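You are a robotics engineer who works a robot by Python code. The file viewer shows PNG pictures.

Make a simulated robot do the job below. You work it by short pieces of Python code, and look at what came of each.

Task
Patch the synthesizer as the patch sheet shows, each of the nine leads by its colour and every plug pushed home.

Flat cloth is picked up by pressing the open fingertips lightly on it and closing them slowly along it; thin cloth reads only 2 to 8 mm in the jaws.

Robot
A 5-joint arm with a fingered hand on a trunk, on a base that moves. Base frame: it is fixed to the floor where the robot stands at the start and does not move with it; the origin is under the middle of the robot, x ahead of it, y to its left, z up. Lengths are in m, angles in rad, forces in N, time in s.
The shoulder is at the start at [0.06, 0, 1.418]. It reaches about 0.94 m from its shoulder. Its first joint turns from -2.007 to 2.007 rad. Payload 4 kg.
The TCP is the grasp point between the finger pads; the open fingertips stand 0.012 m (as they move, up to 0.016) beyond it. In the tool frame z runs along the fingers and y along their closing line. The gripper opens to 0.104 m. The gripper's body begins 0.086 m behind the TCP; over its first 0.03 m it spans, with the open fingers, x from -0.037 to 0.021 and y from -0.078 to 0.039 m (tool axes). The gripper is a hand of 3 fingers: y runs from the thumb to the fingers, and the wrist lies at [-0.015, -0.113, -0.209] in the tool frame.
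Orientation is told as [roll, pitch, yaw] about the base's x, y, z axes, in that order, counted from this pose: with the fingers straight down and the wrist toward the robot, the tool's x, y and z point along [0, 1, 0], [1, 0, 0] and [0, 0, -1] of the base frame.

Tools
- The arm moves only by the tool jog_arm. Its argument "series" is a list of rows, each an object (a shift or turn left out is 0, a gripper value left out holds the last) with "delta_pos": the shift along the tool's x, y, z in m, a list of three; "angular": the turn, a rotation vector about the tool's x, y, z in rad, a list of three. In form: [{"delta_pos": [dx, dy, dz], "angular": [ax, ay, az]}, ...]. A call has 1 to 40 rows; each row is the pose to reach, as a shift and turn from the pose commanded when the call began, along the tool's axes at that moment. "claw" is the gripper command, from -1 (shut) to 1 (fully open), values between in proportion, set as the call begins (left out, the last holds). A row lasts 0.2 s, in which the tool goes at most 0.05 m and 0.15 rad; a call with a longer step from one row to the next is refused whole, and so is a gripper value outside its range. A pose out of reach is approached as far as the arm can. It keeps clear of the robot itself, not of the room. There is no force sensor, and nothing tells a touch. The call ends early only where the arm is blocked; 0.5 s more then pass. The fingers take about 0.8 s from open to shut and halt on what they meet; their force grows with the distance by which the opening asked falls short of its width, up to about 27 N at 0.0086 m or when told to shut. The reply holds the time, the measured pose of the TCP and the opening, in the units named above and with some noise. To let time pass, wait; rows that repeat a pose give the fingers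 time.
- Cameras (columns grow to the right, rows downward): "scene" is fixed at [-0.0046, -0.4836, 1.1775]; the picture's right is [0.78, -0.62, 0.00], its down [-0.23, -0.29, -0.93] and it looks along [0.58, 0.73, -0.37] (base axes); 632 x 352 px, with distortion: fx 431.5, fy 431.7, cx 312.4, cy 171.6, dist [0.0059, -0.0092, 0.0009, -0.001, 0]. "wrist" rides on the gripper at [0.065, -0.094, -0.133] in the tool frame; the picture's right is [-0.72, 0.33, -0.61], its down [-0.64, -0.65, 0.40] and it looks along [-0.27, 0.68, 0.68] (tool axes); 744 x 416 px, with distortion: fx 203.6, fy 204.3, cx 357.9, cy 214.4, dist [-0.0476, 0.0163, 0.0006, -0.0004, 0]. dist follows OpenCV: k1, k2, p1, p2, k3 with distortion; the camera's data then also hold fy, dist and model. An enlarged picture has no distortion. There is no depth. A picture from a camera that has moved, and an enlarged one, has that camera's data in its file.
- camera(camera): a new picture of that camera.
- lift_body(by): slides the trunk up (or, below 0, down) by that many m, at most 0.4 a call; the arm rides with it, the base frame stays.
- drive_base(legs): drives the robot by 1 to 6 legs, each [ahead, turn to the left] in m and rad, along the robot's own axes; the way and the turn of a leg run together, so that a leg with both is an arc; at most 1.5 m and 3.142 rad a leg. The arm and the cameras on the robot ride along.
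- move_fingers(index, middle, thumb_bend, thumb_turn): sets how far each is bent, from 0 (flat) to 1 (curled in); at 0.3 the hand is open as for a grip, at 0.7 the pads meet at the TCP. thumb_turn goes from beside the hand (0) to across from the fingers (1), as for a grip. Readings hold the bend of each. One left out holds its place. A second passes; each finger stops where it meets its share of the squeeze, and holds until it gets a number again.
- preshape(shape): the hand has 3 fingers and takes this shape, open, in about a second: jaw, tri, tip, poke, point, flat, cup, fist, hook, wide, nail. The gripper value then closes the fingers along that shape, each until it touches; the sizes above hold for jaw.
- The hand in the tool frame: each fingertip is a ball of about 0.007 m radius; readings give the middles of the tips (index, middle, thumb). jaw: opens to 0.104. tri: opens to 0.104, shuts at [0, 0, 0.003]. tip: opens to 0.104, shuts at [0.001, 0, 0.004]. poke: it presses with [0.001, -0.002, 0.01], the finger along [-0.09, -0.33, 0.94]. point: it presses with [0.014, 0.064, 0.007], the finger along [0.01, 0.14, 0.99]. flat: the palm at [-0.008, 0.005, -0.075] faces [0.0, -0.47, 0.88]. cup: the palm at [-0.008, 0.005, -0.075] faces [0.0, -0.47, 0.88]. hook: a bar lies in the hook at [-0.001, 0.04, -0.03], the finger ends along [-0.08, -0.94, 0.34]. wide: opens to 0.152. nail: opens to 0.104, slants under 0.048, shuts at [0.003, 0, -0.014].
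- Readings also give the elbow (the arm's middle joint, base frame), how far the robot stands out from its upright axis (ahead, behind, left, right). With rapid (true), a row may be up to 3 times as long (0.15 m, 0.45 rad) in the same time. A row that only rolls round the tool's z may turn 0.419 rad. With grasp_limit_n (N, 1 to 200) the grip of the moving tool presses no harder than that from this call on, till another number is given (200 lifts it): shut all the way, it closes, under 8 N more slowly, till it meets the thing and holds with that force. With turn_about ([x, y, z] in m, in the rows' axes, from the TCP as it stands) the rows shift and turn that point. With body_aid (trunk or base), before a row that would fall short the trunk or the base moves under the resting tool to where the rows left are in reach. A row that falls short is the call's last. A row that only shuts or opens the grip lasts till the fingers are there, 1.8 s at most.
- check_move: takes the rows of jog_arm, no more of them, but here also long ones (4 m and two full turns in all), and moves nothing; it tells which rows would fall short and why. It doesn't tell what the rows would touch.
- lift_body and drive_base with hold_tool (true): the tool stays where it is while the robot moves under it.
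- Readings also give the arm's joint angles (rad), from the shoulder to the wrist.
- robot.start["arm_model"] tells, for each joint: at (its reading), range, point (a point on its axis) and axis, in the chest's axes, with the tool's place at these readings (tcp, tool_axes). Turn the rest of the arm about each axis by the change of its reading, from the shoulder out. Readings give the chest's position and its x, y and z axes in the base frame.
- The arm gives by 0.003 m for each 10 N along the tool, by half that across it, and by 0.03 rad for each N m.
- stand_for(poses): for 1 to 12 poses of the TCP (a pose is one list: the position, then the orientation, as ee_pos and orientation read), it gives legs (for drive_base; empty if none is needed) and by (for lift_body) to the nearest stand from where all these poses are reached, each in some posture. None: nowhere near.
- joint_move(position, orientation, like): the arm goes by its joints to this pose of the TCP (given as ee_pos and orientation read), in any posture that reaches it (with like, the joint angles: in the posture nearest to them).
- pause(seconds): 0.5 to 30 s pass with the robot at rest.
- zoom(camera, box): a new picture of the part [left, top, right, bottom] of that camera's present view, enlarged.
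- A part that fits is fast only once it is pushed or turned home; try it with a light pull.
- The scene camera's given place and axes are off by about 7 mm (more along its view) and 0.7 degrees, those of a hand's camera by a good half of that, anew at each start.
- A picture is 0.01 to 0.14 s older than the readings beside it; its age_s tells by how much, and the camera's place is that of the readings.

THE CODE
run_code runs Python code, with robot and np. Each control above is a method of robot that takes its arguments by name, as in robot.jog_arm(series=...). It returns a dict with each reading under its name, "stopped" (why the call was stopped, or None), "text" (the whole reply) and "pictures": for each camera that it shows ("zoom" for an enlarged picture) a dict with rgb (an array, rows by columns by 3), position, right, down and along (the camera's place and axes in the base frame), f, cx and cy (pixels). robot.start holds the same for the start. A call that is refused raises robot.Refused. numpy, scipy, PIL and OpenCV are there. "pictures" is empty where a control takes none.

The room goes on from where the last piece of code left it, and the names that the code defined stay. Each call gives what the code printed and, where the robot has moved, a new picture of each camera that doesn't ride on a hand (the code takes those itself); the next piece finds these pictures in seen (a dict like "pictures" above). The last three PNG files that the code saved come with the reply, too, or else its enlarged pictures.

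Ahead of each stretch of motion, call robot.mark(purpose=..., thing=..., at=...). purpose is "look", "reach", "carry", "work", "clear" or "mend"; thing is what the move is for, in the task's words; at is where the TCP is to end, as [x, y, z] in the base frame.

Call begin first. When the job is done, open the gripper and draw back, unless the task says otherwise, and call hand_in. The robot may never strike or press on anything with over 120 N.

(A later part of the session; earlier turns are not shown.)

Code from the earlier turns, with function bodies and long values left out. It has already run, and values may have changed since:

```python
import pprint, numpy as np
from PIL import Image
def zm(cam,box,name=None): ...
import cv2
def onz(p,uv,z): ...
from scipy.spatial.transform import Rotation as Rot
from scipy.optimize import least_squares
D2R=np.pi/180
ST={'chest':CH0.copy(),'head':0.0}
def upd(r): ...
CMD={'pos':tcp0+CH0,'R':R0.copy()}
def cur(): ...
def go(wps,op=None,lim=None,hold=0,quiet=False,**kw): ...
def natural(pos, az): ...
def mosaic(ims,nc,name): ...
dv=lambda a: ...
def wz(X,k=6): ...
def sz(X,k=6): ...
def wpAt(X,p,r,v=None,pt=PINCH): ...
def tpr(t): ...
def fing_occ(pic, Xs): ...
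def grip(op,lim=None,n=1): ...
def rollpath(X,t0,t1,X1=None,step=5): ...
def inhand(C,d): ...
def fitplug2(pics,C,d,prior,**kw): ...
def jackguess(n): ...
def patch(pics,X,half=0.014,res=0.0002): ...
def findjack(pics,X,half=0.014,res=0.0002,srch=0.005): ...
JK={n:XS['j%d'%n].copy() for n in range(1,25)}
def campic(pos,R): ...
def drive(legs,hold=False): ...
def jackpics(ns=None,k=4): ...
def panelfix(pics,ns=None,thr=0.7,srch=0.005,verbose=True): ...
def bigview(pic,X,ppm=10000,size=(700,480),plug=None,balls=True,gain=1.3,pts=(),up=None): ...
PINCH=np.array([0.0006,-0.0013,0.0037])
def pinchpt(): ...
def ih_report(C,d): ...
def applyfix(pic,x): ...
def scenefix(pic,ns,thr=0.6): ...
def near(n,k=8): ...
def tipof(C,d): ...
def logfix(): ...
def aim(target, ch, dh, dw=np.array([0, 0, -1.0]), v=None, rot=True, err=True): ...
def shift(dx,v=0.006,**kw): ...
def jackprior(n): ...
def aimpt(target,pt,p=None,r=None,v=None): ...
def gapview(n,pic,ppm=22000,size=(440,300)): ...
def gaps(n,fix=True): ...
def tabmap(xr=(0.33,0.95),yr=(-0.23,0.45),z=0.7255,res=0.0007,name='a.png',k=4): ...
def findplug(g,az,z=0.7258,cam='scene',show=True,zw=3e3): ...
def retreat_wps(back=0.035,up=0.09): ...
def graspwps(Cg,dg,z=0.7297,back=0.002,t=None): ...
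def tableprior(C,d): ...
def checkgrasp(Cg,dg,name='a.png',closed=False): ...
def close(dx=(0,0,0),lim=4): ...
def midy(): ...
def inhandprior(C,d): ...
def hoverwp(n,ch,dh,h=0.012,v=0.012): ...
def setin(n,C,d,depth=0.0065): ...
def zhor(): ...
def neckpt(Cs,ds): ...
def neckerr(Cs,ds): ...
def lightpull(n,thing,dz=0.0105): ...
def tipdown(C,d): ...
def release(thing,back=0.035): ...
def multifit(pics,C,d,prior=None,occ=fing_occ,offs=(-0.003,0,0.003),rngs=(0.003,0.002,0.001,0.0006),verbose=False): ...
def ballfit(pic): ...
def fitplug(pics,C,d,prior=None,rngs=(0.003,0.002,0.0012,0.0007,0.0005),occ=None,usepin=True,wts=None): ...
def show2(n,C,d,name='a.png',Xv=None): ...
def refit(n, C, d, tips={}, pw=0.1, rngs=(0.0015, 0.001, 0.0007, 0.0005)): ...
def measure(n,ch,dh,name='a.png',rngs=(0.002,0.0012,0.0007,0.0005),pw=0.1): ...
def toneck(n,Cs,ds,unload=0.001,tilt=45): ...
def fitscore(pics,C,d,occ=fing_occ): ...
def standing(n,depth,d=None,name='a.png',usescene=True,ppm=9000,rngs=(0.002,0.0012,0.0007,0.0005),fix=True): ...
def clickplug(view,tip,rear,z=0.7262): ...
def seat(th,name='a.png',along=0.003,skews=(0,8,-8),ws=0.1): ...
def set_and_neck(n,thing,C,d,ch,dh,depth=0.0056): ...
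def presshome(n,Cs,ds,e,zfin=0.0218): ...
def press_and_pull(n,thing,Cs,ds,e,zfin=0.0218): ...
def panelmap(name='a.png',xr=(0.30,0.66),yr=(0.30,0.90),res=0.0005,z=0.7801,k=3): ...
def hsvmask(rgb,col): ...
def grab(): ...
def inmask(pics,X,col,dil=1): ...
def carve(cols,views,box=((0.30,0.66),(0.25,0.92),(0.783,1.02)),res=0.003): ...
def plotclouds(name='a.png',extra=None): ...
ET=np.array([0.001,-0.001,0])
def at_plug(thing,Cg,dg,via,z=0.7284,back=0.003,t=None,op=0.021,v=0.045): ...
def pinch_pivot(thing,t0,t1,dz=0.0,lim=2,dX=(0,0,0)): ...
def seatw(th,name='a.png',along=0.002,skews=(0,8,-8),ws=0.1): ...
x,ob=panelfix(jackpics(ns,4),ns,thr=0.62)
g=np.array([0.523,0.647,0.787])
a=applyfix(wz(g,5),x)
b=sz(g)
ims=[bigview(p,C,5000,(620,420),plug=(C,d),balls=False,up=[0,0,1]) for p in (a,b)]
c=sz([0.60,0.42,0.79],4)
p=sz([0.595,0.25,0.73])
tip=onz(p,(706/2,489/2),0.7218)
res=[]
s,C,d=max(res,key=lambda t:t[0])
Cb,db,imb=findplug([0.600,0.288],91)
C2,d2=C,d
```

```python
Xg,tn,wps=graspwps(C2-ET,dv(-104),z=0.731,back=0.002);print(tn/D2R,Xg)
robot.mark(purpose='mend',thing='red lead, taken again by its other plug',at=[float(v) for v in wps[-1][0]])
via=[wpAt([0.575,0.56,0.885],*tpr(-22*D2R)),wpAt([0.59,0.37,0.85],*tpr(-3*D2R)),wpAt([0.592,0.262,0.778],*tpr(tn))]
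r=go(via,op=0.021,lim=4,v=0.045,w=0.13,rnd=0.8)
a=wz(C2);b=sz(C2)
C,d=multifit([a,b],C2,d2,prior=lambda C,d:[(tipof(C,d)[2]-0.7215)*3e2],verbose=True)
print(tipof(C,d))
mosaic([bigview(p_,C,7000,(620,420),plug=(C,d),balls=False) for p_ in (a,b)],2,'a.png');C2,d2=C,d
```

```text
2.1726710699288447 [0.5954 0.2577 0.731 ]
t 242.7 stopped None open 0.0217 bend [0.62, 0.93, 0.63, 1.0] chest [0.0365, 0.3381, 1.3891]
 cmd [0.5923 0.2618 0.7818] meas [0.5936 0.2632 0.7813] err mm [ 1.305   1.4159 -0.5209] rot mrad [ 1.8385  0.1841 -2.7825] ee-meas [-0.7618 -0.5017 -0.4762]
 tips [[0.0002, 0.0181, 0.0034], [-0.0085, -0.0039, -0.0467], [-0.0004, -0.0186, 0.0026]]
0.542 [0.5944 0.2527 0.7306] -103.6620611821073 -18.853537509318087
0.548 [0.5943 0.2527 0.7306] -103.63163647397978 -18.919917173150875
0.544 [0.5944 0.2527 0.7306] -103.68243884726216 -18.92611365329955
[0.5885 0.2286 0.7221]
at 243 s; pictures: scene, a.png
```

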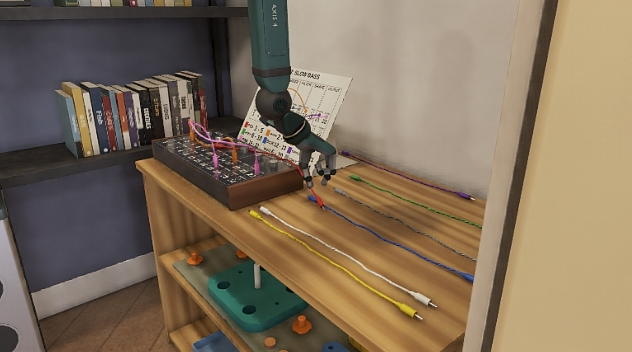

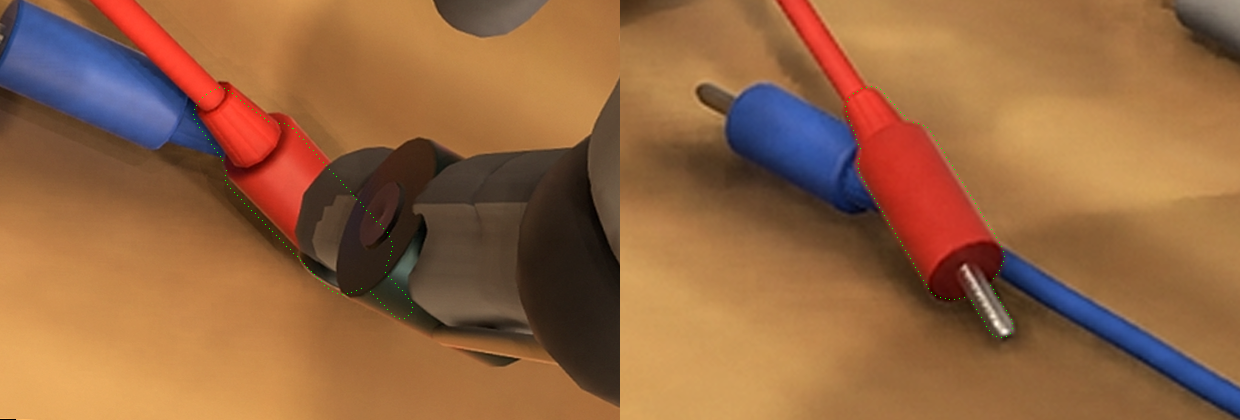

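```python
ray=(C2-b['position']);ray/=np.linalg.norm(ray)
res=[]
for o in (0,-0.002,-0.004,-0.006):
  for pit in (-19,-24):
    d0=dv(-103)*np.cos(pit*D2R)+np.array([0,0,np.sin(pit*D2R)])
    C,d=fitplug([a,b],C2+o*ray,d0,prior=None,rngs=(0.002,0.0012,0.0007,0.0005),occ=fing_occ)
    s=fitscore([a],C,d)+fitscore([b],C,d);res.append((s,C,d));print('%.2f %.2f'%(fitscore([a],C,d),fitscore([b],C,d)),C,np.arctan2(d[1],d[0])/D2R,np.arcsin(d[2])/D2R,tipof(C,d))
s,C,d=max(res,key=lambda t:t[0])
mosaic([bigview(p_,C,7000,(620,420),plug=(C,d),balls=False) for p_ in (a,b)],2,'a.png')
```

```text
0.27 0.82 [0.5942 0.2526 0.7305] -103.54522405287322 -18.126129192951776 [0.5884 0.2284 0.7223]
0.26 0.82 [0.5942 0.2526 0.7305] -103.54084023505435 -18.1479566601965 [0.5884 0.2284 0.7223]
0.29 0.82 [0.5941 0.2524 0.7305] -103.66099456828978 -17.816768431588383 [0.5882 0.2282 0.7225]
0.29 0.82 [0.5941 0.2524 0.7306] -103.65380055889777 -17.937403262365564 [0.5882 0.2282 0.7225]
0.29 0.82 [0.5938 0.2522 0.7307] -103.59668943911817 -17.92880755560373 [0.588  0.2279 0.7227]
0.22 0.82 [0.5927 0.2509 0.7316] -103.53463655971139 -17.88753715448366 [0.5869 0.2266 0.7235]
0.20 0.81 [0.5916 0.2495 0.7323] -103.85033163773792 -17.390491357298195 [0.5857 0.2252 0.7245]
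0.22 0.81 [0.5914 0.2492 0.7325] -103.75282336954324 -17.49740337827976 [0.5855 0.2249 0.7247]
at 243 s; pictures: a.png
```

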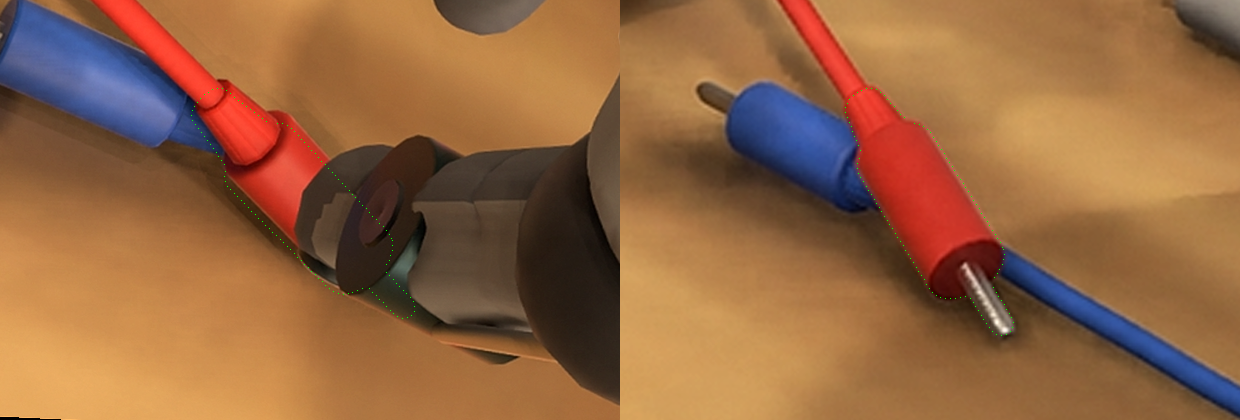

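```python
C2=np.array([0.5948,0.2531,0.7303]);d2=d.copy()
Xg=C2-0.002*d2-ET;print(Xg)
r=go([wpAt(Xg+[0,0,0.010],*tpr(tn),0.02),wpAt(Xg,*tpr(tn),0.008)],rnd=0.6)
Xp=ST['P']+ST['R']@PINCH;a=wz(Xp);b=sz(Xp)
C,d=multifit([b],C2,d2,prior=lambda C,d:[(tipof(C,d)[2]-0.722)*1e3]);print(C,d)
Cw,dw_=multifit([a],C2,d2,prior=lambda C,d:[(C[2]-Xp[2]+0.0007)*1e3,(d[2]-d2[2])*20]);print(Cw,dw_,fitscore([a],Cw,dw_));ih_report(Cw,dw_);ih_report(C,d)
mosaic([bigview(a,Xp,9000,(620,420),plug=(Cw,dw_)),bigview(b,Xp,9000,(620,420),plug=(C,d))],2,'a.png');print(Xp)
```

```text
[0.5942 0.2559 0.7309]
t 243.9 stopped None open 0.0217 bend [0.62, 0.93, 0.63, 1.0] chest [0.0365, 0.338, 1.3891]
 cmd [0.5945 0.2557 0.7347] meas [0.5942 0.2543 0.734 ] err mm [-0.2777 -1.4494 -0.7032] rot mrad [-0.3117  0.6928 -2.689 ] ee-meas [-0.6259  1.5173  0.0901]
 tips [[0.0002, 0.0181, 0.0034], [-0.0085, -0.0039, -0.0467], [-0.0004, -0.0186, 0.0026]]
[0.5973 0.2563 0.728 ] [-0.2265 -0.9274 -0.2978]
[0.5954 0.25   0.7274] [-0.2361 -0.9197 -0.3136] 0.9073194592681055
in hand: theta -73.9 skew -0.0 along 5.2 out 1.3 y 3.5
in hand: theta -74.9 skew 0.6 along -1.1 out 2.8 y 3.8
[0.5931 0.2553 0.7303]
at 244 s; pictures: scene, a.png
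```

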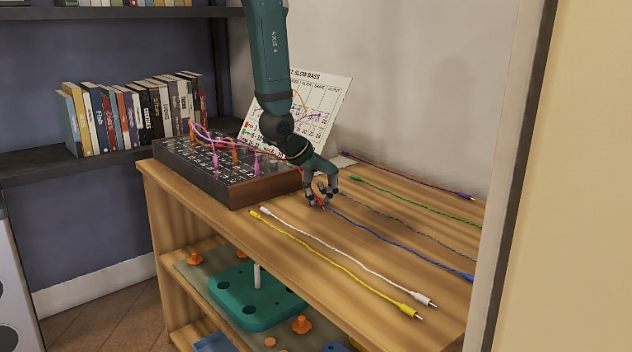

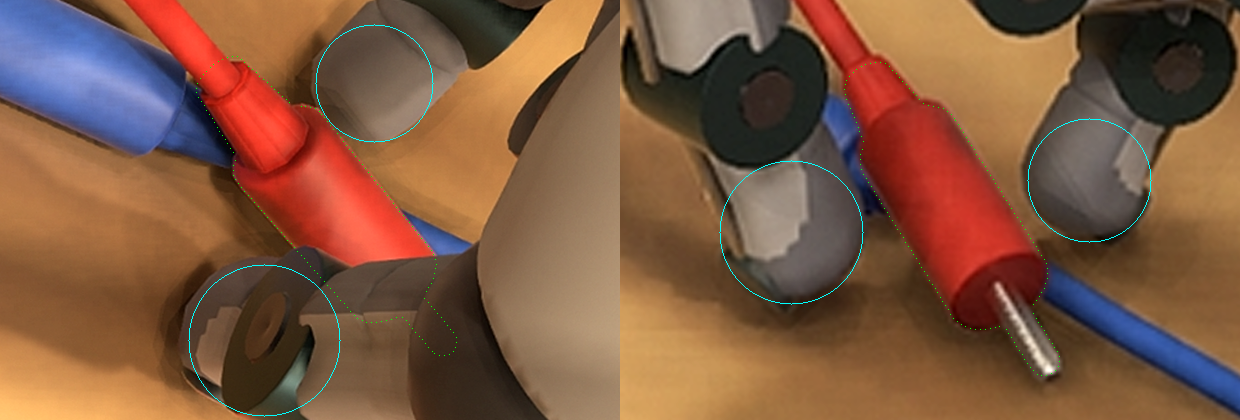

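```python
r=close(CMD['R'][:,1]*0.0005,lim=2)
Xp=CMD['pos']+CMD['R']@PINCH
X1=np.array([0.566,0.262,0.7286])
robot.mark(purpose='work',thing='red plug, turned in the pinch',at=[float(v) for v in X1])
wps=[wpAt(Xp+[-0.004,0,0.006],*tpr(tn),0.008),wpAt(X1+[0.006,0,0.007],*tpr(0.0),0.015),wpAt(X1,*tpr(0.0),0.006)]+rollpath(X1,0.0,-38*D2R)
r=go(wps,w=0.125)
print('chest tilt',r['chest axes'][0][2],r['chest axes'][1][2])
def seat2(ths,name='a.png',along=0.003,skews=(0,8,-8),ws=0.1):
    # fit the held plug from both cameras, each with its own small offset
    Xt=ST['P']+ST['R']@PINCH;a=wz(Xt);b=sz(Xt);out=[]
    for pic in (a,b):
        cands=[]
        for t in np.atleast_1d(ths):
            o=ST['R']@np.array([-np.cos(t),0,np.sin(t)])*np.sign(t)
            for sk in skews:
                d0=ST['R']@np.array([np.sin(t),np.tan(sk*D2R),np.cos(t)]);d0/=np.linalg.norm(d0)
                C,d=multifit([pic],Xt+along*d0+0.001*o,d0,prior=lambda C,d:np.array(inhandprior(C,d))*[1,ws],offs=(-0.002,0.002));cands.append((fitscore([pic],C,d),C,d))
        s,C,d=max(cands,key=lambda t:t[0]);print('score %.2f'%s,end=' ');ch,dh=ih_report(C,d);out.append((C,d,ch,dh))
    mosaic([bigview(p_,Xt,9000,(620,420),plug=o[:2]) for p_,o in zip((a,b),out)],2,name);return out
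o=seat2([-42*D2R,-52*D2R])
```

```text
t 245.5 stopped None open 0.0041 bend [0.65, 0.95, 0.68, 1.0] chest [0.0365, 0.338, 1.3891]
 cmd [0.595  0.2556 0.7347] meas [0.5938 0.2543 0.734 ] err mm [-1.1648 -1.3335 -0.7004] rot mrad [-0.4648  0.7166 -2.6884] ee-meas [-0.5235  1.5243  0.0873]
 tips [[0.0009, 0.0112, 0.0045], [-0.0085, -0.0038, -0.0509], [0.0004, -0.0105, 0.0024]]
t 248.6 stopped None open 0.0041 bend [0.65, 0.95, 0.68, 1.0] chest [0.0362, 0.3381, 1.3892]
 cmd [0.5661 0.2642 0.7319] meas [0.5647 0.2633 0.7331] err mm [-1.4322 -0.9083  1.2499] rot mrad [ 1.1735  0.876  -0.7088] ee-meas [-0.3872  1.5869 -1.2349]
 tips [[0.0009, 0.0112, 0.0045], [-0.0085, -0.0038, -0.0509], [0.0004, -0.0105, 0.0024]]
chest tilt 0.0002 -0.0001
score 0.82 in hand: theta -44.6 skew -0.1 along 0.5 out -3.9 y 1.7
score 0.85 in hand: theta -49.4 skew -7.0 along 3.4 out -3.4 y 1.6
at 249 s; pictures: scene, a.png
```

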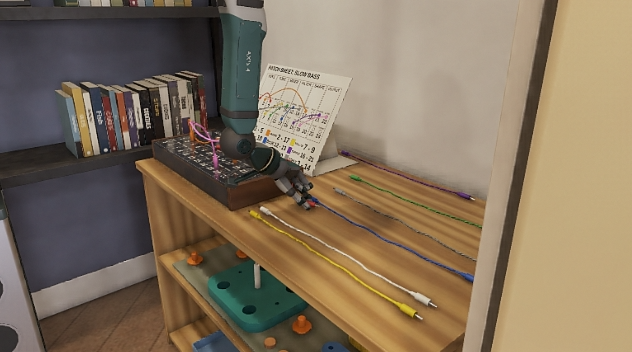

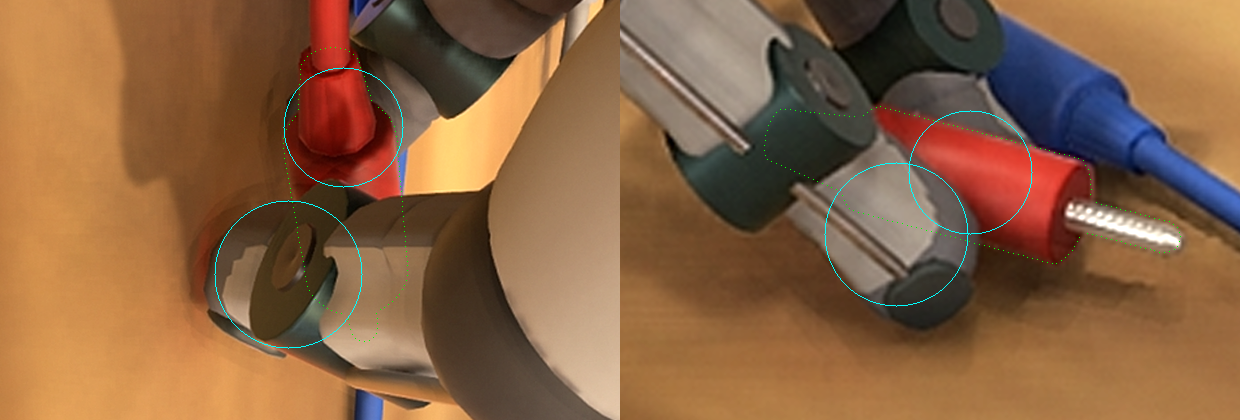

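```python
def rawz(box=[265,200,389,269]):
    Xt=ST['P']+ST['R']@PINCH
    p=robot.zoom(camera='wrist',box=box)['pictures']['zoom'];return p['rgb']
def hold(n,lim):
    r=robot.jog_arm(series=[{'delta_pos':[0,0,0]}]*n,claw=-1,grasp_limit_n=lim);upd(r);print(r['time'] if 'time' in r else '',r['fingertips']);return r
Xt=ST['P']+ST['R']@PINCH
def both(): return [cv2.resize(rawz([295,225,419,294]),(620,345)),bigview(sz(Xt),Xt,9000,(620,345),balls=False)]
ims=both()
r=hold(4,7);ims+=both()
r=hold(6,7);ims+=both()
mosaic(ims,2,'a.png');print(r['text'])
```

```text
[[0.0005, 0.0055, 0.0028], [-0.009, -0.0028, -0.0579], [0.0008, -0.0043, 0.0033]]
 [[0.0005, 0.0055, 0.0028], [-0.0077, -0.0026, -0.0589], [-0.0007, -0.0043, 0.0024]]
t: 253.4
ee_pos: [0.5642, 0.2652, 0.7315]
orientation: [-0.659, 0.002, 0.57]
opening: 0.0
shape: tip
bend: [0.7, 1.0, 0.7, 1.0]
fingertips: [[0.0005, 0.0055, 0.0028], [-0.0077, -0.0026, -0.0589], [-0.0007, -0.0043, 0.0024]]
joint angles: [0.105, 1.836, 0.0, 1.421, 0.0, -1.004, -0.913]
elbow: [0.4108, 0.3011, 1.2615]
joints allow a turn about the tool's z of: [0.0, 0.0]
trunk travel left (down, up): [-0.902, 0.088]
robot x, y, heading: [0.0363, 0.34, -0.012]
stands out: [0.558, 0.286, 0.326, 0.326]
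chest position: [0.0363, 0.3382, 1.3891]
chest axes: [[1.0, -0.0093, 0.0001], [0.0093, 1.0, -0.0001], [-0.0001, 0.0001, 1.0]]
at 253 s; pictures: scene, a.png
```

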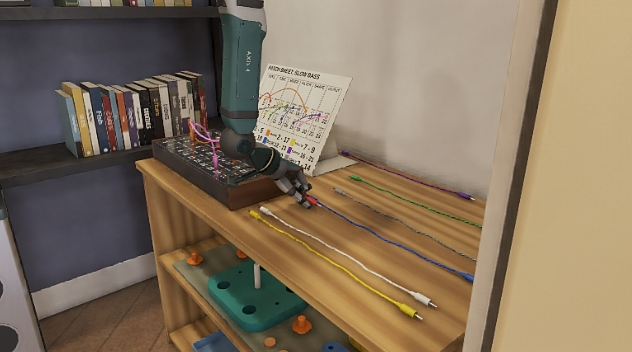

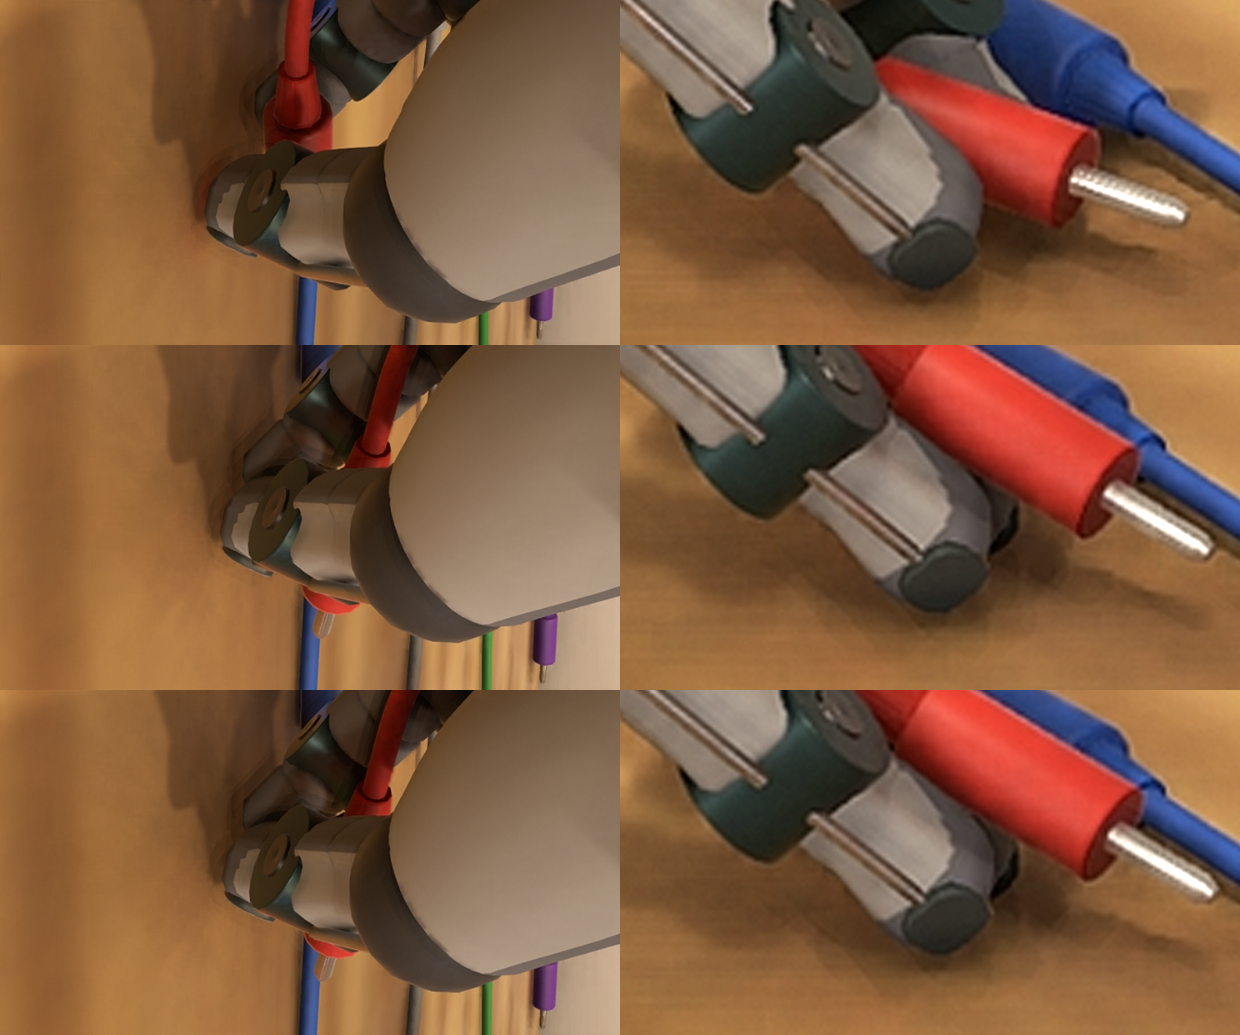

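```python
robot.mark(purpose='mend',thing='red plug, seated again in the pinch',at=[float(v) for v in CMD['pos']+[0,0,0.002]])
P_,p_,r_=cur()
r=go([(P_+[0,0,0.0018],p_,r_,0.001)],op=0.017,lim=4,hold=1)
o=seat2([-35*D2R,-48*D2R],skews=(0,15,-15,28,-28),ws=0.02)
for C,d,_,_ in o: print(C,np.arctan2(d[1],d[0])/D2R,np.arcsin(d[2])/D2R,tipof(C,d))
print(ST['P']+ST['R']@PINCH)
```

```text
t 255.0 stopped None open 0.018 bend [0.63, 0.93, 0.63, 1.0] chest [0.0365, 0.338, 1.3891]
 cmd [0.5661 0.2642 0.7337] meas [0.5657 0.263  0.7337] err mm [-0.3756 -1.2428 -0.0121] rot mrad [ 2.0815  1.6633 -0.4187] ee-meas [ 0.1562  0.6213 -0.2728]
 tips [[0.0007, 0.0156, 0.0034], [-0.0087, -0.0041, -0.0461], [0.0004, -0.0171, 0.0028]]
score 0.70 in hand: theta -38.6 skew 18.1 along 5.3 out -3.7 y 0.5
score 0.84 in hand: theta -36.8 skew -35.6 along 10.6 out -2.9 y 0.4
[0.5705 0.2572 0.7328] -38.771948108931085 -12.903936909149836 [0.5904 0.2412 0.727 ]
[0.5658 0.2498 0.7308] -93.97726295144707 -12.43288527442144 [0.564  0.2242 0.7252]
[0.5656 0.2608 0.7304]
at 255 s; pictures: scene, a.png
```

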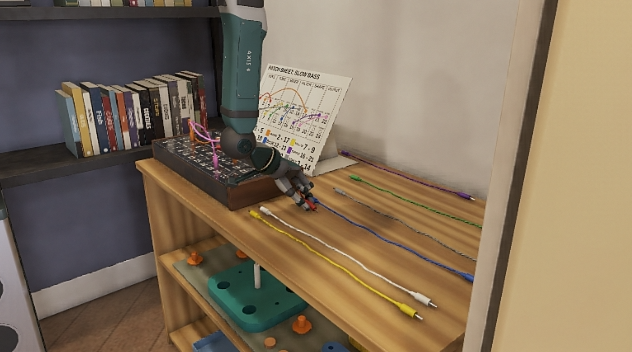

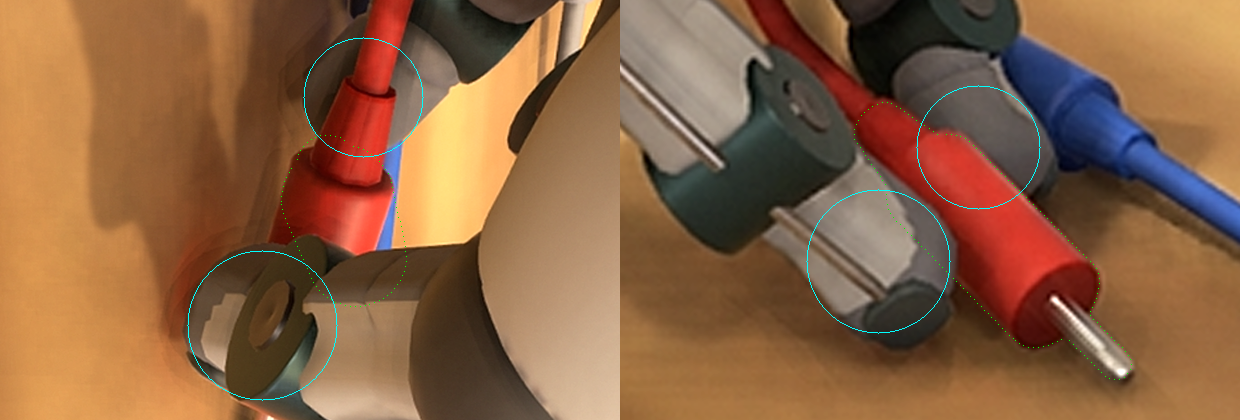

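```python
Xt=ST['P']+ST['R']@PINCH;a=wz(Xt);b=sz(Xt)
def fit2(a,b,C,d,prior=None,occ=fing_occ,verbose=True):
    # fit each view alone, then join: position from the two viewing rays
    Cs=[];ds=[]
    for pic in (a,b):
        C0=C.copy();ray=(C-pic['position']);ray/=np.linalg.norm(ray)
        C1,d1=multifit([pic],C,d,prior=lambda c,dd:[(c-C0)@ray*3e3,(dd-d)@ray*5],occ=occ);Cs.append(C1);ds.append(d1)
        if verbose: print('view score %.2f'%fitscore([pic],C1,d1,occ),C1,'az %.1f pitch %.1f'%(np.arctan2(d1[1],d1[0])/D2R,np.arcsin(d1[2])/D2R))
    A=np.zeros((3,3));B=np.zeros(3);ns=[]
    for pic,C1,d1 in zip((a,b),Cs,ds):
        u=C1-pic['position'];u/=np.linalg.norm(u);M=np.eye(3)-np.outer(u,u);A+=M;B+=M@C1;n=np.cross(u,d1);ns.append(n/np.linalg.norm(n))
    X=np.linalg.solve(A,B);miss=[np.linalg.norm(np.cross(X-c,(c-p_['position'])/np.linalg.norm(c-p_['position'])))*1e3 for c,p_ in zip(Cs,(a,b))]
    dm=(ds[0]+ds[1]);dm/=np.linalg.norm(dm)
    dd=least_squares(lambda v:np.r_[ns[0]@v*3,ns[1]@v*3,(v-dm)*0.7],dm).x;dd/=np.linalg.norm(dd)
    if verbose: print('joined',X,'miss',np.round(miss,1),'az %.1f pitch %.1f'%(np.arctan2(dd[1],dd[0])/D2R,np.arcsin(dd[2])/D2R),'tip',tipof(X,dd))
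    return X,dd,Cs,ds
C,d,Cs_,ds_=fit2(a,b,o[1][0],o[1][1]);C,d,Cs_,ds_=fit2(a,b,C,d);ih_report(C,d)
mosaic([bigview(p_,Xt,9000,(620,420),plug=(c_,d_)) for p_,c_,d_ in zip((a,b),Cs_,ds_)],2,'a.png')
```

```text
view score 0.85 [0.568  0.2545 0.7303] az -67.1 pitch -21.3
view score 0.84 [0.5658 0.2498 0.7308] az -94.0 pitch -12.4
joined [0.5691 0.2537 0.7291] miss [0.7 0.7] az -88.8 pitch -16.9 tip [0.5697 0.2287 0.7214]
view score 0.80 [0.5692 0.253  0.7298] az -76.6 pitch -18.5
view score 0.85 [0.5688 0.2536 0.7284] az -94.0 pitch -12.5
joined [0.5686 0.253  0.7294] miss [0.6 0.6] az -91.0 pitch -15.0 tip [0.5682 0.2277 0.7226]
in hand: theta -34.3 skew -32.3 along 7.7 out -1.5 y 2.5
at 255 s; pictures: a.png
```

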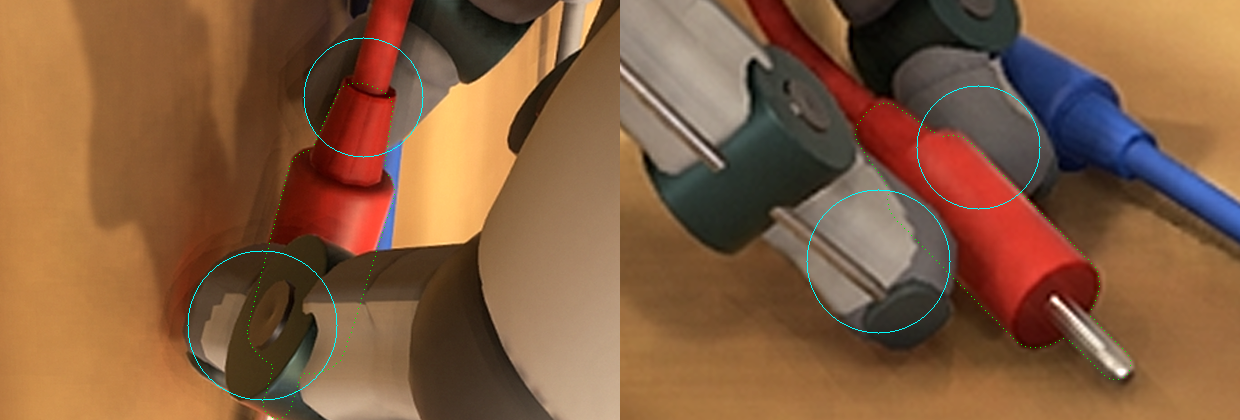

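```python
C2=np.array([0.5686,0.253,0.7292]);d2=dv(-94)*np.cos(0.25)+[0,0,-np.sin(0.25)]
Xg=C2-0.002*d2-ET+[0,0,0.0013];pn,rn,tn=natural(Xg,-94*D2R);print(tn/D2R,Xg)
X0=CMD['pos']+CMD['R']@PINCH
r=go(rollpath(X0,-38*D2R,tn,X1=Xg),op=0.021,lim=4,w=0.13)
Xt=ST['P']+ST['R']@PINCH;a=wz(Xt);b=sz(Xt)
C,d,Cs_,ds_=fit2(a,b,C2,d2);C,d,Cs_,ds_=fit2(a,b,C,d);ih_report(C,d);print(Xt)
mosaic([bigview(p_,Xt,9000,(620,420),plug=(c_,d_)) for p_,c_,d_ in zip((a,b),Cs_,ds_)],2,'a.png')
```

```text
-5.234311560675948 [0.5677 0.2559 0.731 ]
t 257.2 stopped None open 0.021 bend [0.62, 0.93, 0.62, 1.0] chest [0.0365, 0.338, 1.3891]
 cmd [0.569  0.2556 0.7347] meas [0.5683 0.2555 0.735 ] err mm [-0.7164 -0.0389  0.2669] rot mrad [-2.2579 -0.6695  4.0332] ee-meas [-0.2975  0.5545 -0.0011]
 tips [[0.0005, 0.0173, 0.0036], [-0.0087, -0.0041, -0.0461], [0.0001, -0.0182, 0.0029]]
view score 0.91 [0.5684 0.2535 0.7288] az -84.4 pitch -24.2
view score 0.83 [0.568  0.2532 0.7286] az -92.8 pitch -12.3
joined [0.5684 0.2535 0.7285] miss [0.2 0.2] az -88.9 pitch -18.1 tip [0.5689 0.2286 0.7204]
view score 0.91 [0.5684 0.2533 0.7287] az -85.5 pitch -23.2
view score 0.83 [0.5683 0.2536 0.7284] az -92.8 pitch -12.4
joined [0.5683 0.2533 0.7286] miss [0.1 0.1] az -89.4 pitch -17.6 tip [0.5686 0.2284 0.7207]
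in hand: theta -66.9 skew 4.2 along 3.2 out 1.8 y 1.2
[0.567  0.2559 0.7313]
at 257 s; pictures: scene, a.png
```

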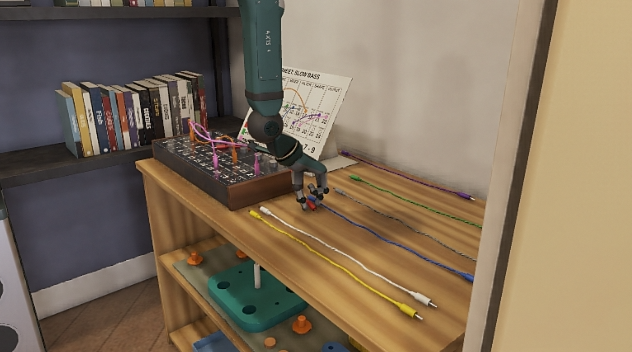

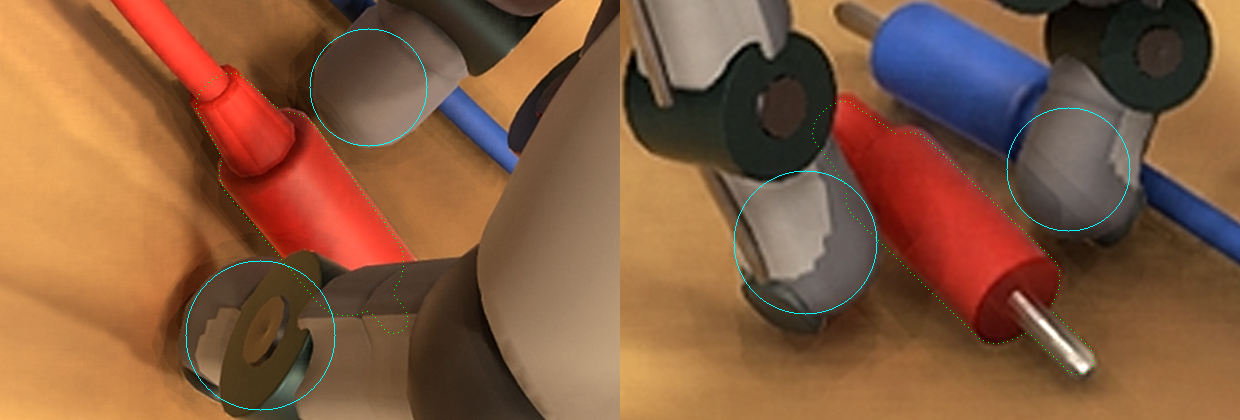

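```python
def chk(C,d,name=None):
    Xt=ST['P']+ST['R']@PINCH;a=wz(Xt);b=sz(Xt)
    C,d,Cs_,ds_=fit2(a,b,C,d,verbose=False);C,d,Cs_,ds_=fit2(a,b,C,d,verbose=False)
    print('scores %.2f %.2f'%(fitscore([a],Cs_[0],ds_[0]),fitscore([b],Cs_[1],ds_[1])),'C',C,'pitch %.1f'%(np.arcsin(d[2])/D2R),end=' ');ch,dh=ih_report(C,d)
    ims=[bigview(p_,Xt,9000,(620,345),plug=(c_,d_)) for p_,c_,d_ in zip((a,b),Cs_,ds_)]
    if name: mosaic(ims,2,name)
    return C,d,ch,dh,ims
def pred(ch,dh,th=None):
    if th is not None:
        Rq=Rot.from_rotvec([0,th-np.arctan2(dh[0],dh[2]),0]).as_matrix();ch=PINCH+Rq@(ch-PINCH);dh=Rq@dh
    return ST['P']+ST['R']@ch,ST['R']@dh
r=close([0,0,-0.0003],lim=2)
C,d,ch,dh,ims=chk(C,d)
Xp=CMD['pos']+CMD['R']@PINCH
robot.mark(purpose='work',thing='red plug, turned in the pinch',at=[float(v) for v in Xp])
r=go(rollpath(Xp,tn,-40*D2R),w=0.125)
C,d,ch,dh,im2=chk(*pred(ch,dh,-45*D2R))
mosaic(ims+im2,2,'a.png')
```

```text
t 258.9 stopped None open 0.0117 bend [0.66, 0.95, 0.66, 1.0] chest [0.0365, 0.338, 1.3891]
 cmd [0.569  0.2556 0.7344] meas [0.5687 0.2558 0.7351] err mm [-0.3309  0.2271  0.7132] rot mrad [-1.5728 -0.707   3.8037] ee-meas [-0.2831  0.5885 -0.0475]
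 tips [[0.0009, 0.0115, 0.0038], [-0.0089, -0.003, -0.0503], [0.0, -0.0137, 0.0034]]
scores 0.96 0.86 C [0.5696 0.2533 0.7286] pitch -17.9 in hand: theta -66.8 skew 3.9 along 3.6 out 1.8 y 2.2
t 261.2 stopped None open 0.0122 bend [0.66, 0.95, 0.66, 1.0] chest [0.0365, 0.3381, 1.3891]
 cmd [0.5678 0.2583 0.7339] meas [0.5678 0.2576 0.7343] err mm [ 0.0784 -0.66    0.3933] rot mrad [-1.7067  3.3436  2.7526] ee-meas [-0.6449 -0.4906 -0.808 ]
 tips [[0.0009, 0.0115, 0.0038], [-0.0089, -0.003, -0.0503], [0.0003, -0.011, 0.0025]]
scores 0.54 0.58 C [0.5766 0.2459 0.7286] pitch 23.9 in hand: theta -82.0 skew -40.6 along 5.7 out 8.8 y 5.9
at 262 s; pictures: scene, a.png
```

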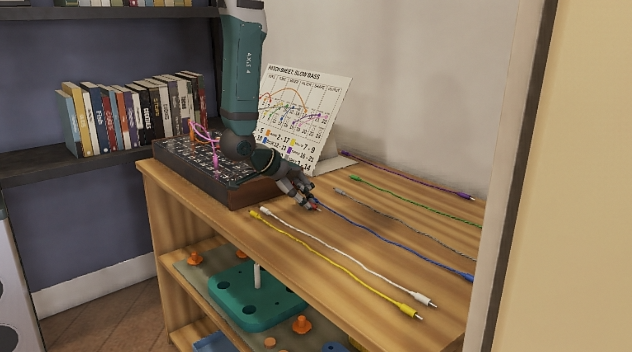

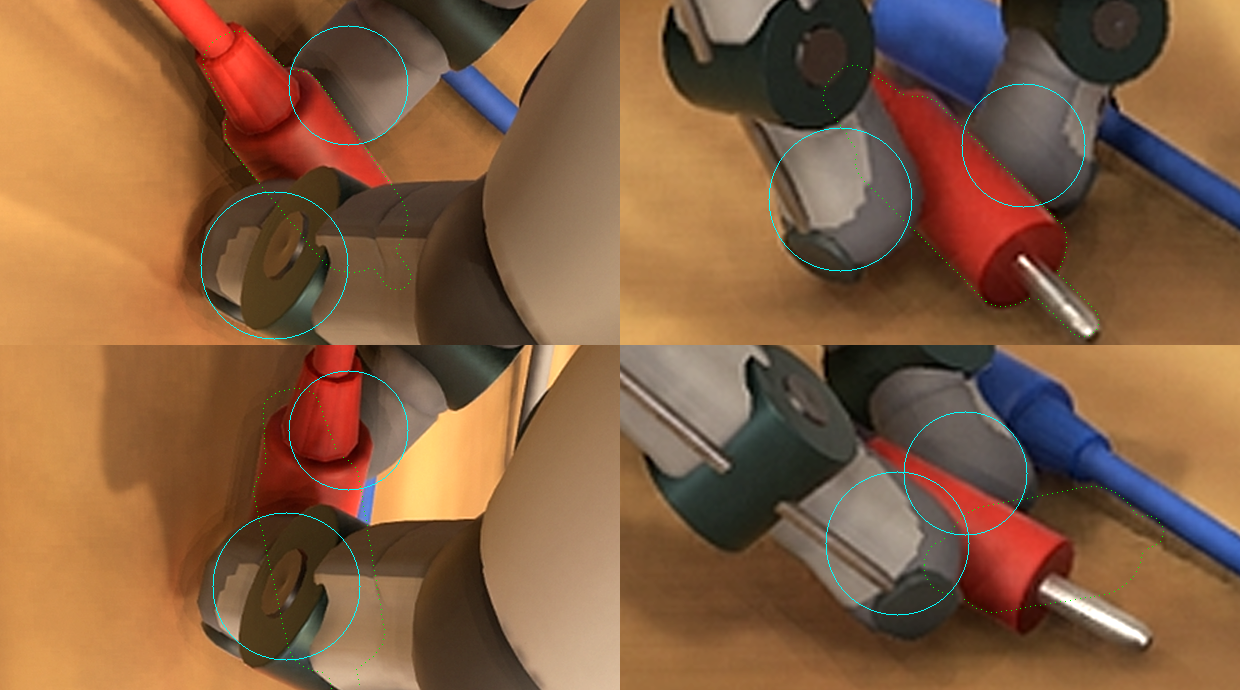

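```python
def chk2(ths,skews=(0,10,-10),along=0.003,name='a.png',out=0.001):
    Xt=ST['P']+ST['R']@PINCH;a=wz(Xt);b=sz(Xt);Cs=[];ds=[]
    for pic in (a,b):
        cands=[]
        for t in np.atleast_1d(ths):
            o=ST['R']@np.array([-np.cos(t),0,np.sin(t)])*np.sign(t)
            for sk in skews:
                d0=ST['R']@np.array([np.sin(t),np.tan(sk*D2R),np.cos(t)]);d0/=np.linalg.norm(d0)
                C,d=multifit([pic],Xt+along*d0+out*o,d0,prior=lambda C,d:np.array(inhandprior(C,d))*[1,0.05],offs=(-0.003,0.002));cands.append((fitscore([pic],C,d),C,d))
        s,C,d=max(cands,key=lambda t:t[0]);print('score %.2f'%s,end=' ');ih_report(C,d);Cs.append(C);ds.append(d)
    A=np.zeros((3,3));B=np.zeros(3);ns=[]
    for pic,C1,d1 in zip((a,b),Cs,ds):
        u=C1-pic['position'];u/=np.linalg.norm(u);M=np.eye(3)-np.outer(u,u);A+=M;B+=M@C1;n=np.cross(u,d1);ns.append(n/np.linalg.norm(n))
    X=np.linalg.solve(A,B);dm=(ds[0]+ds[1]);dm/=np.linalg.norm(dm)
    dd=least_squares(lambda v:np.r_[ns[0]@v*3,ns[1]@v*3,(v-dm)*0.7],dm).x;dd/=np.linalg.norm(dd)
    print('joined pitch %.1f'%(np.arcsin(dd[2])/D2R),end=' ');ch,dh=ih_report(X,dd)
    ims=[bigview(p_,Xt,9000,(620,420),plug=(c_,d_)) for p_,c_,d_ in zip((a,b),Cs,ds)]
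    if name: mosaic(ims,2,name)
    return X,dd,ch,dh,ims
C,d,ch,dh,ims=chk2([-30*D2R,-40*D2R],skews=(0,-10,-20),along=0.002)
```

```text
score 0.91 in hand: theta -33.7 skew -5.5 along 1.8 out 0.9 y 1.5
score 0.85 in hand: theta -26.5 skew 3.0 along 1.2 out 1.8 y 1.5
joined pitch -17.1 in hand: theta -32.8 skew -5.9 along 1.0 out 1.0 y 0.7
at 262 s; pictures: a.png
```

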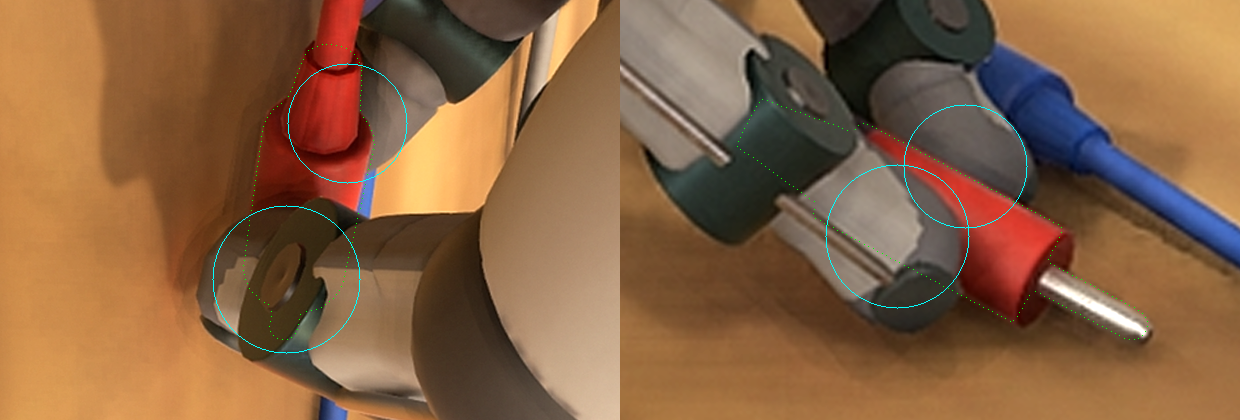

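```python
robot.mark(purpose='carry',thing='red lead, first plug to jack 5',at=[float(x) for x in JK[5]+[0,0,0.04]])
Xp=CMD['pos']+CMD['R']@PINCH
i0=cv2.resize(rawz([295,225,419,294]),(620,345))
r=go([wpAt(Xp+[0,0,0.004],*tpr(-40*D2R),0.003),wpAt(Xp+[0,0,0.018],*tpr(-38*D2R),0.008)],op=0,lim=7)
i1=cv2.resize(rawz([295,225,419,294]),(620,345))
C,d,ch,dh,ims=chk2([-33*D2R,-42*D2R],skews=(0,-8),along=0.002,name=None)
mosaic([i0,i1]+ims,2,'a.png')
```

```text
t 263.5 stopped None open 0.0084 bend [0.67, 1.0, 0.67, 1.0] chest [0.0365, 0.3381, 1.3891]
 cmd [0.5668 0.2581 0.7517] meas [0.5673 0.2569 0.7524] err mm [ 0.5778 -1.2047  0.6759] rot mrad [-2.6317 -2.3982  2.9228] ee-meas [-1.4296  2.3275 -0.865 ]
 tips [[0.0013, 0.0096, 0.0036], [-0.0079, -0.0027, -0.0591], [-0.0011, -0.0118, 0.0026]]
score 0.92 in hand: theta -33.1 skew -2.5 along 1.7 out 0.4 y 0.2
score 0.91 in hand: theta -33.0 skew -5.9 along 2.5 out 2.3 y 0.2
joined pitch -18.1 in hand: theta -33.6 skew -6.2 along 2.4 out 1.3 y 0.3
at 264 s; pictures: scene, a.png
```

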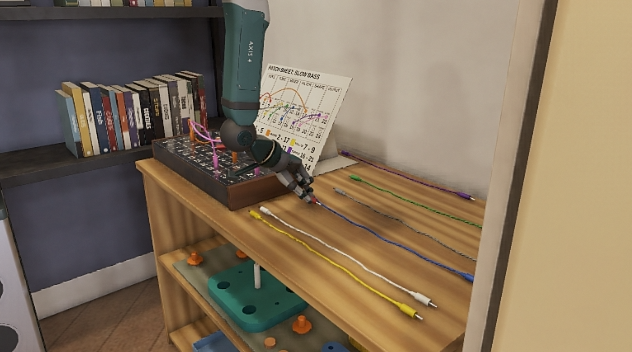

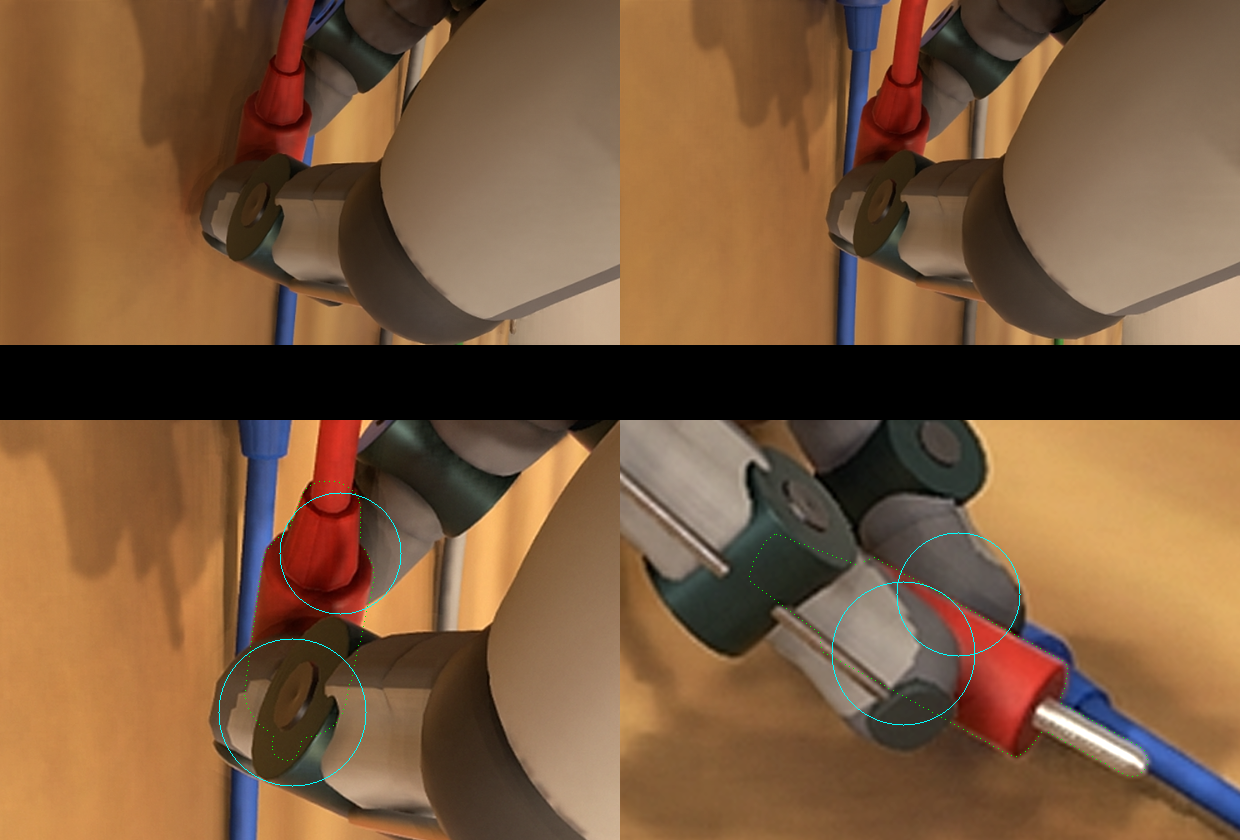

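```python
bx=[315,228,377,290]
def rw(): return robot.zoom(camera='wrist',box=[300,228,424,297])['pictures']['zoom']['rgb']
j0=rw();s0=sz(Xp+[0,0,0.018])
r=robot.pause(seconds=2.5);upd(r)
j1=rw();s1=sz(Xp+[0,0,0.018]);print(r['fingertips'])
f=lambda p:bigview(p,Xp+[0,0,0.018],12000,(620,420),balls=False)
mosaic([j0[:,:620],j1[:,:620],f(s0),f(s1)],2,'a.png')
def redmask(im):
    im=im.astype(float);return ((im[...,0]-1.0*im[...,1]*2.2)>0)&(im[...,0]>60)
m0,m1=redmask(j0),redmask(j1);print(m0.sum(),m1.sum(),np.argwhere(m0).mean(0),np.argwhere(m1).mean(0))
```

```text
[[0.0013, 0.0096, 0.0036], [-0.0084, -0.0021, -0.0595], [-0.0007, -0.0112, 0.0026]]
8372 8368 [100.2033 301.8939] [ 99.3719 302.9551]
at 266 s; pictures: scene, a.png
```

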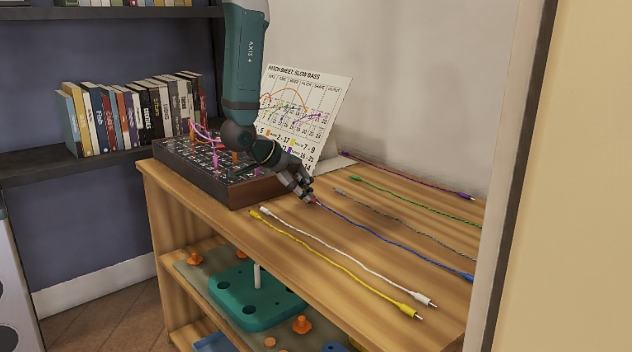

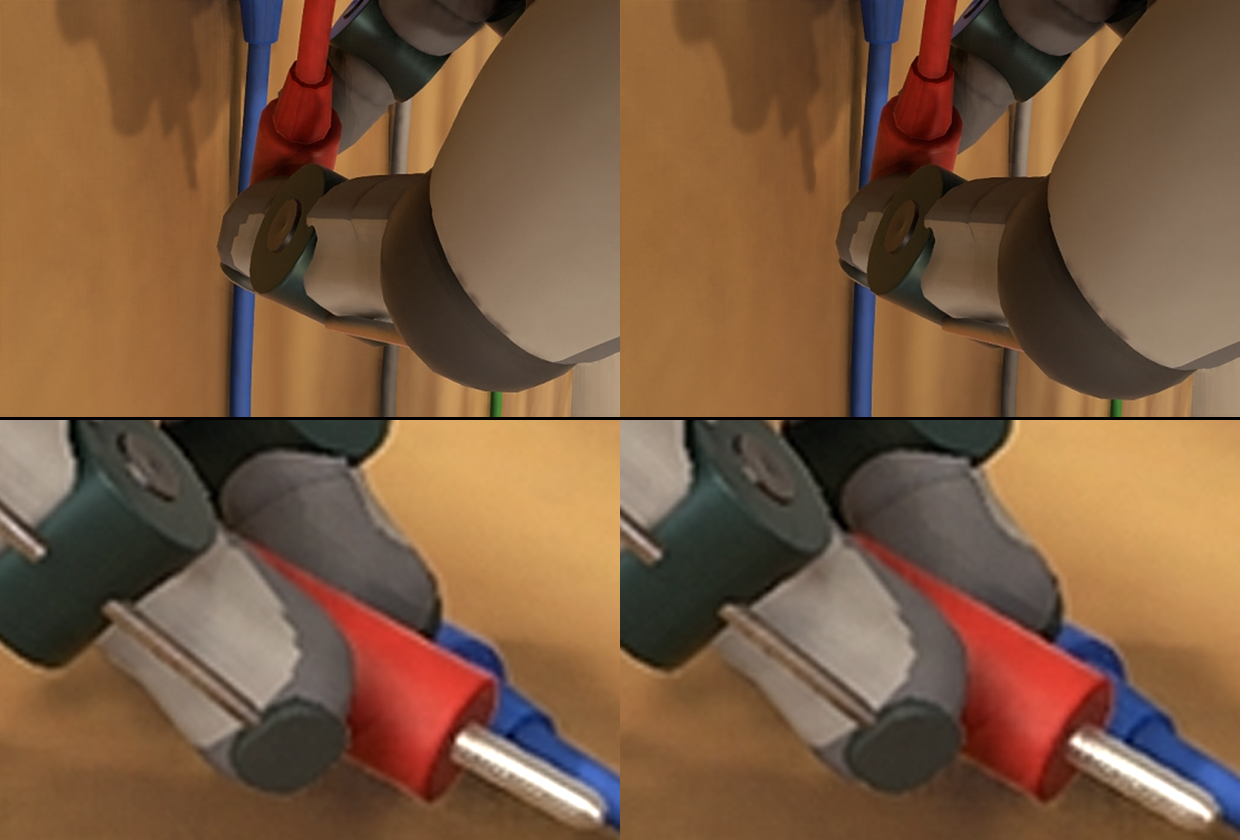

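```python
X0=CMD['pos']+CMD['R']@PINCH
wps=rollpath(X0,-38*D2R,36*D2R,X1=np.array([0.585,0.31,0.835]))
r=go(wps,v=0.033,w=0.11,rnd=0.7)
C,d,ch,dh,ims=chk2([-33*D2R,-45*D2R,-58*D2R],skews=(0,-8,8),along=0.002,name=None)
mosaic(ims,2,'a.png')
zm('scene',[190,80,400,197],'b.png')
```

```text
t 270.2 stopped None open 0.01 bend [0.67, 0.98, 0.66, 1.0] chest [0.0365, 0.338, 1.3891]
 cmd [0.584  0.3072 0.8376] meas [0.5856 0.3075 0.8388] err mm [1.5834 0.3007 1.1883] rot mrad [ 3.1955  3.2583 -2.9775] ee-meas [-0.4822 -0.5141 -1.4288]
 tips [[0.0012, 0.0106, 0.0042], [-0.0086, -0.0027, -0.0556], [0.0007, -0.0133, 0.0032]]
score 0.90 in hand: theta -38.3 skew 1.7 along 1.2 out 0.4 y -0.0
score 0.81 in hand: theta -41.8 skew -4.5 along 5.6 out 0.4 y -0.1
joined pitch -83.3 in hand: theta -40.8 skew -4.5 along 4.7 out 0.8 y 1.0
at 271 s; pictures: scene, a.png, b.png
```

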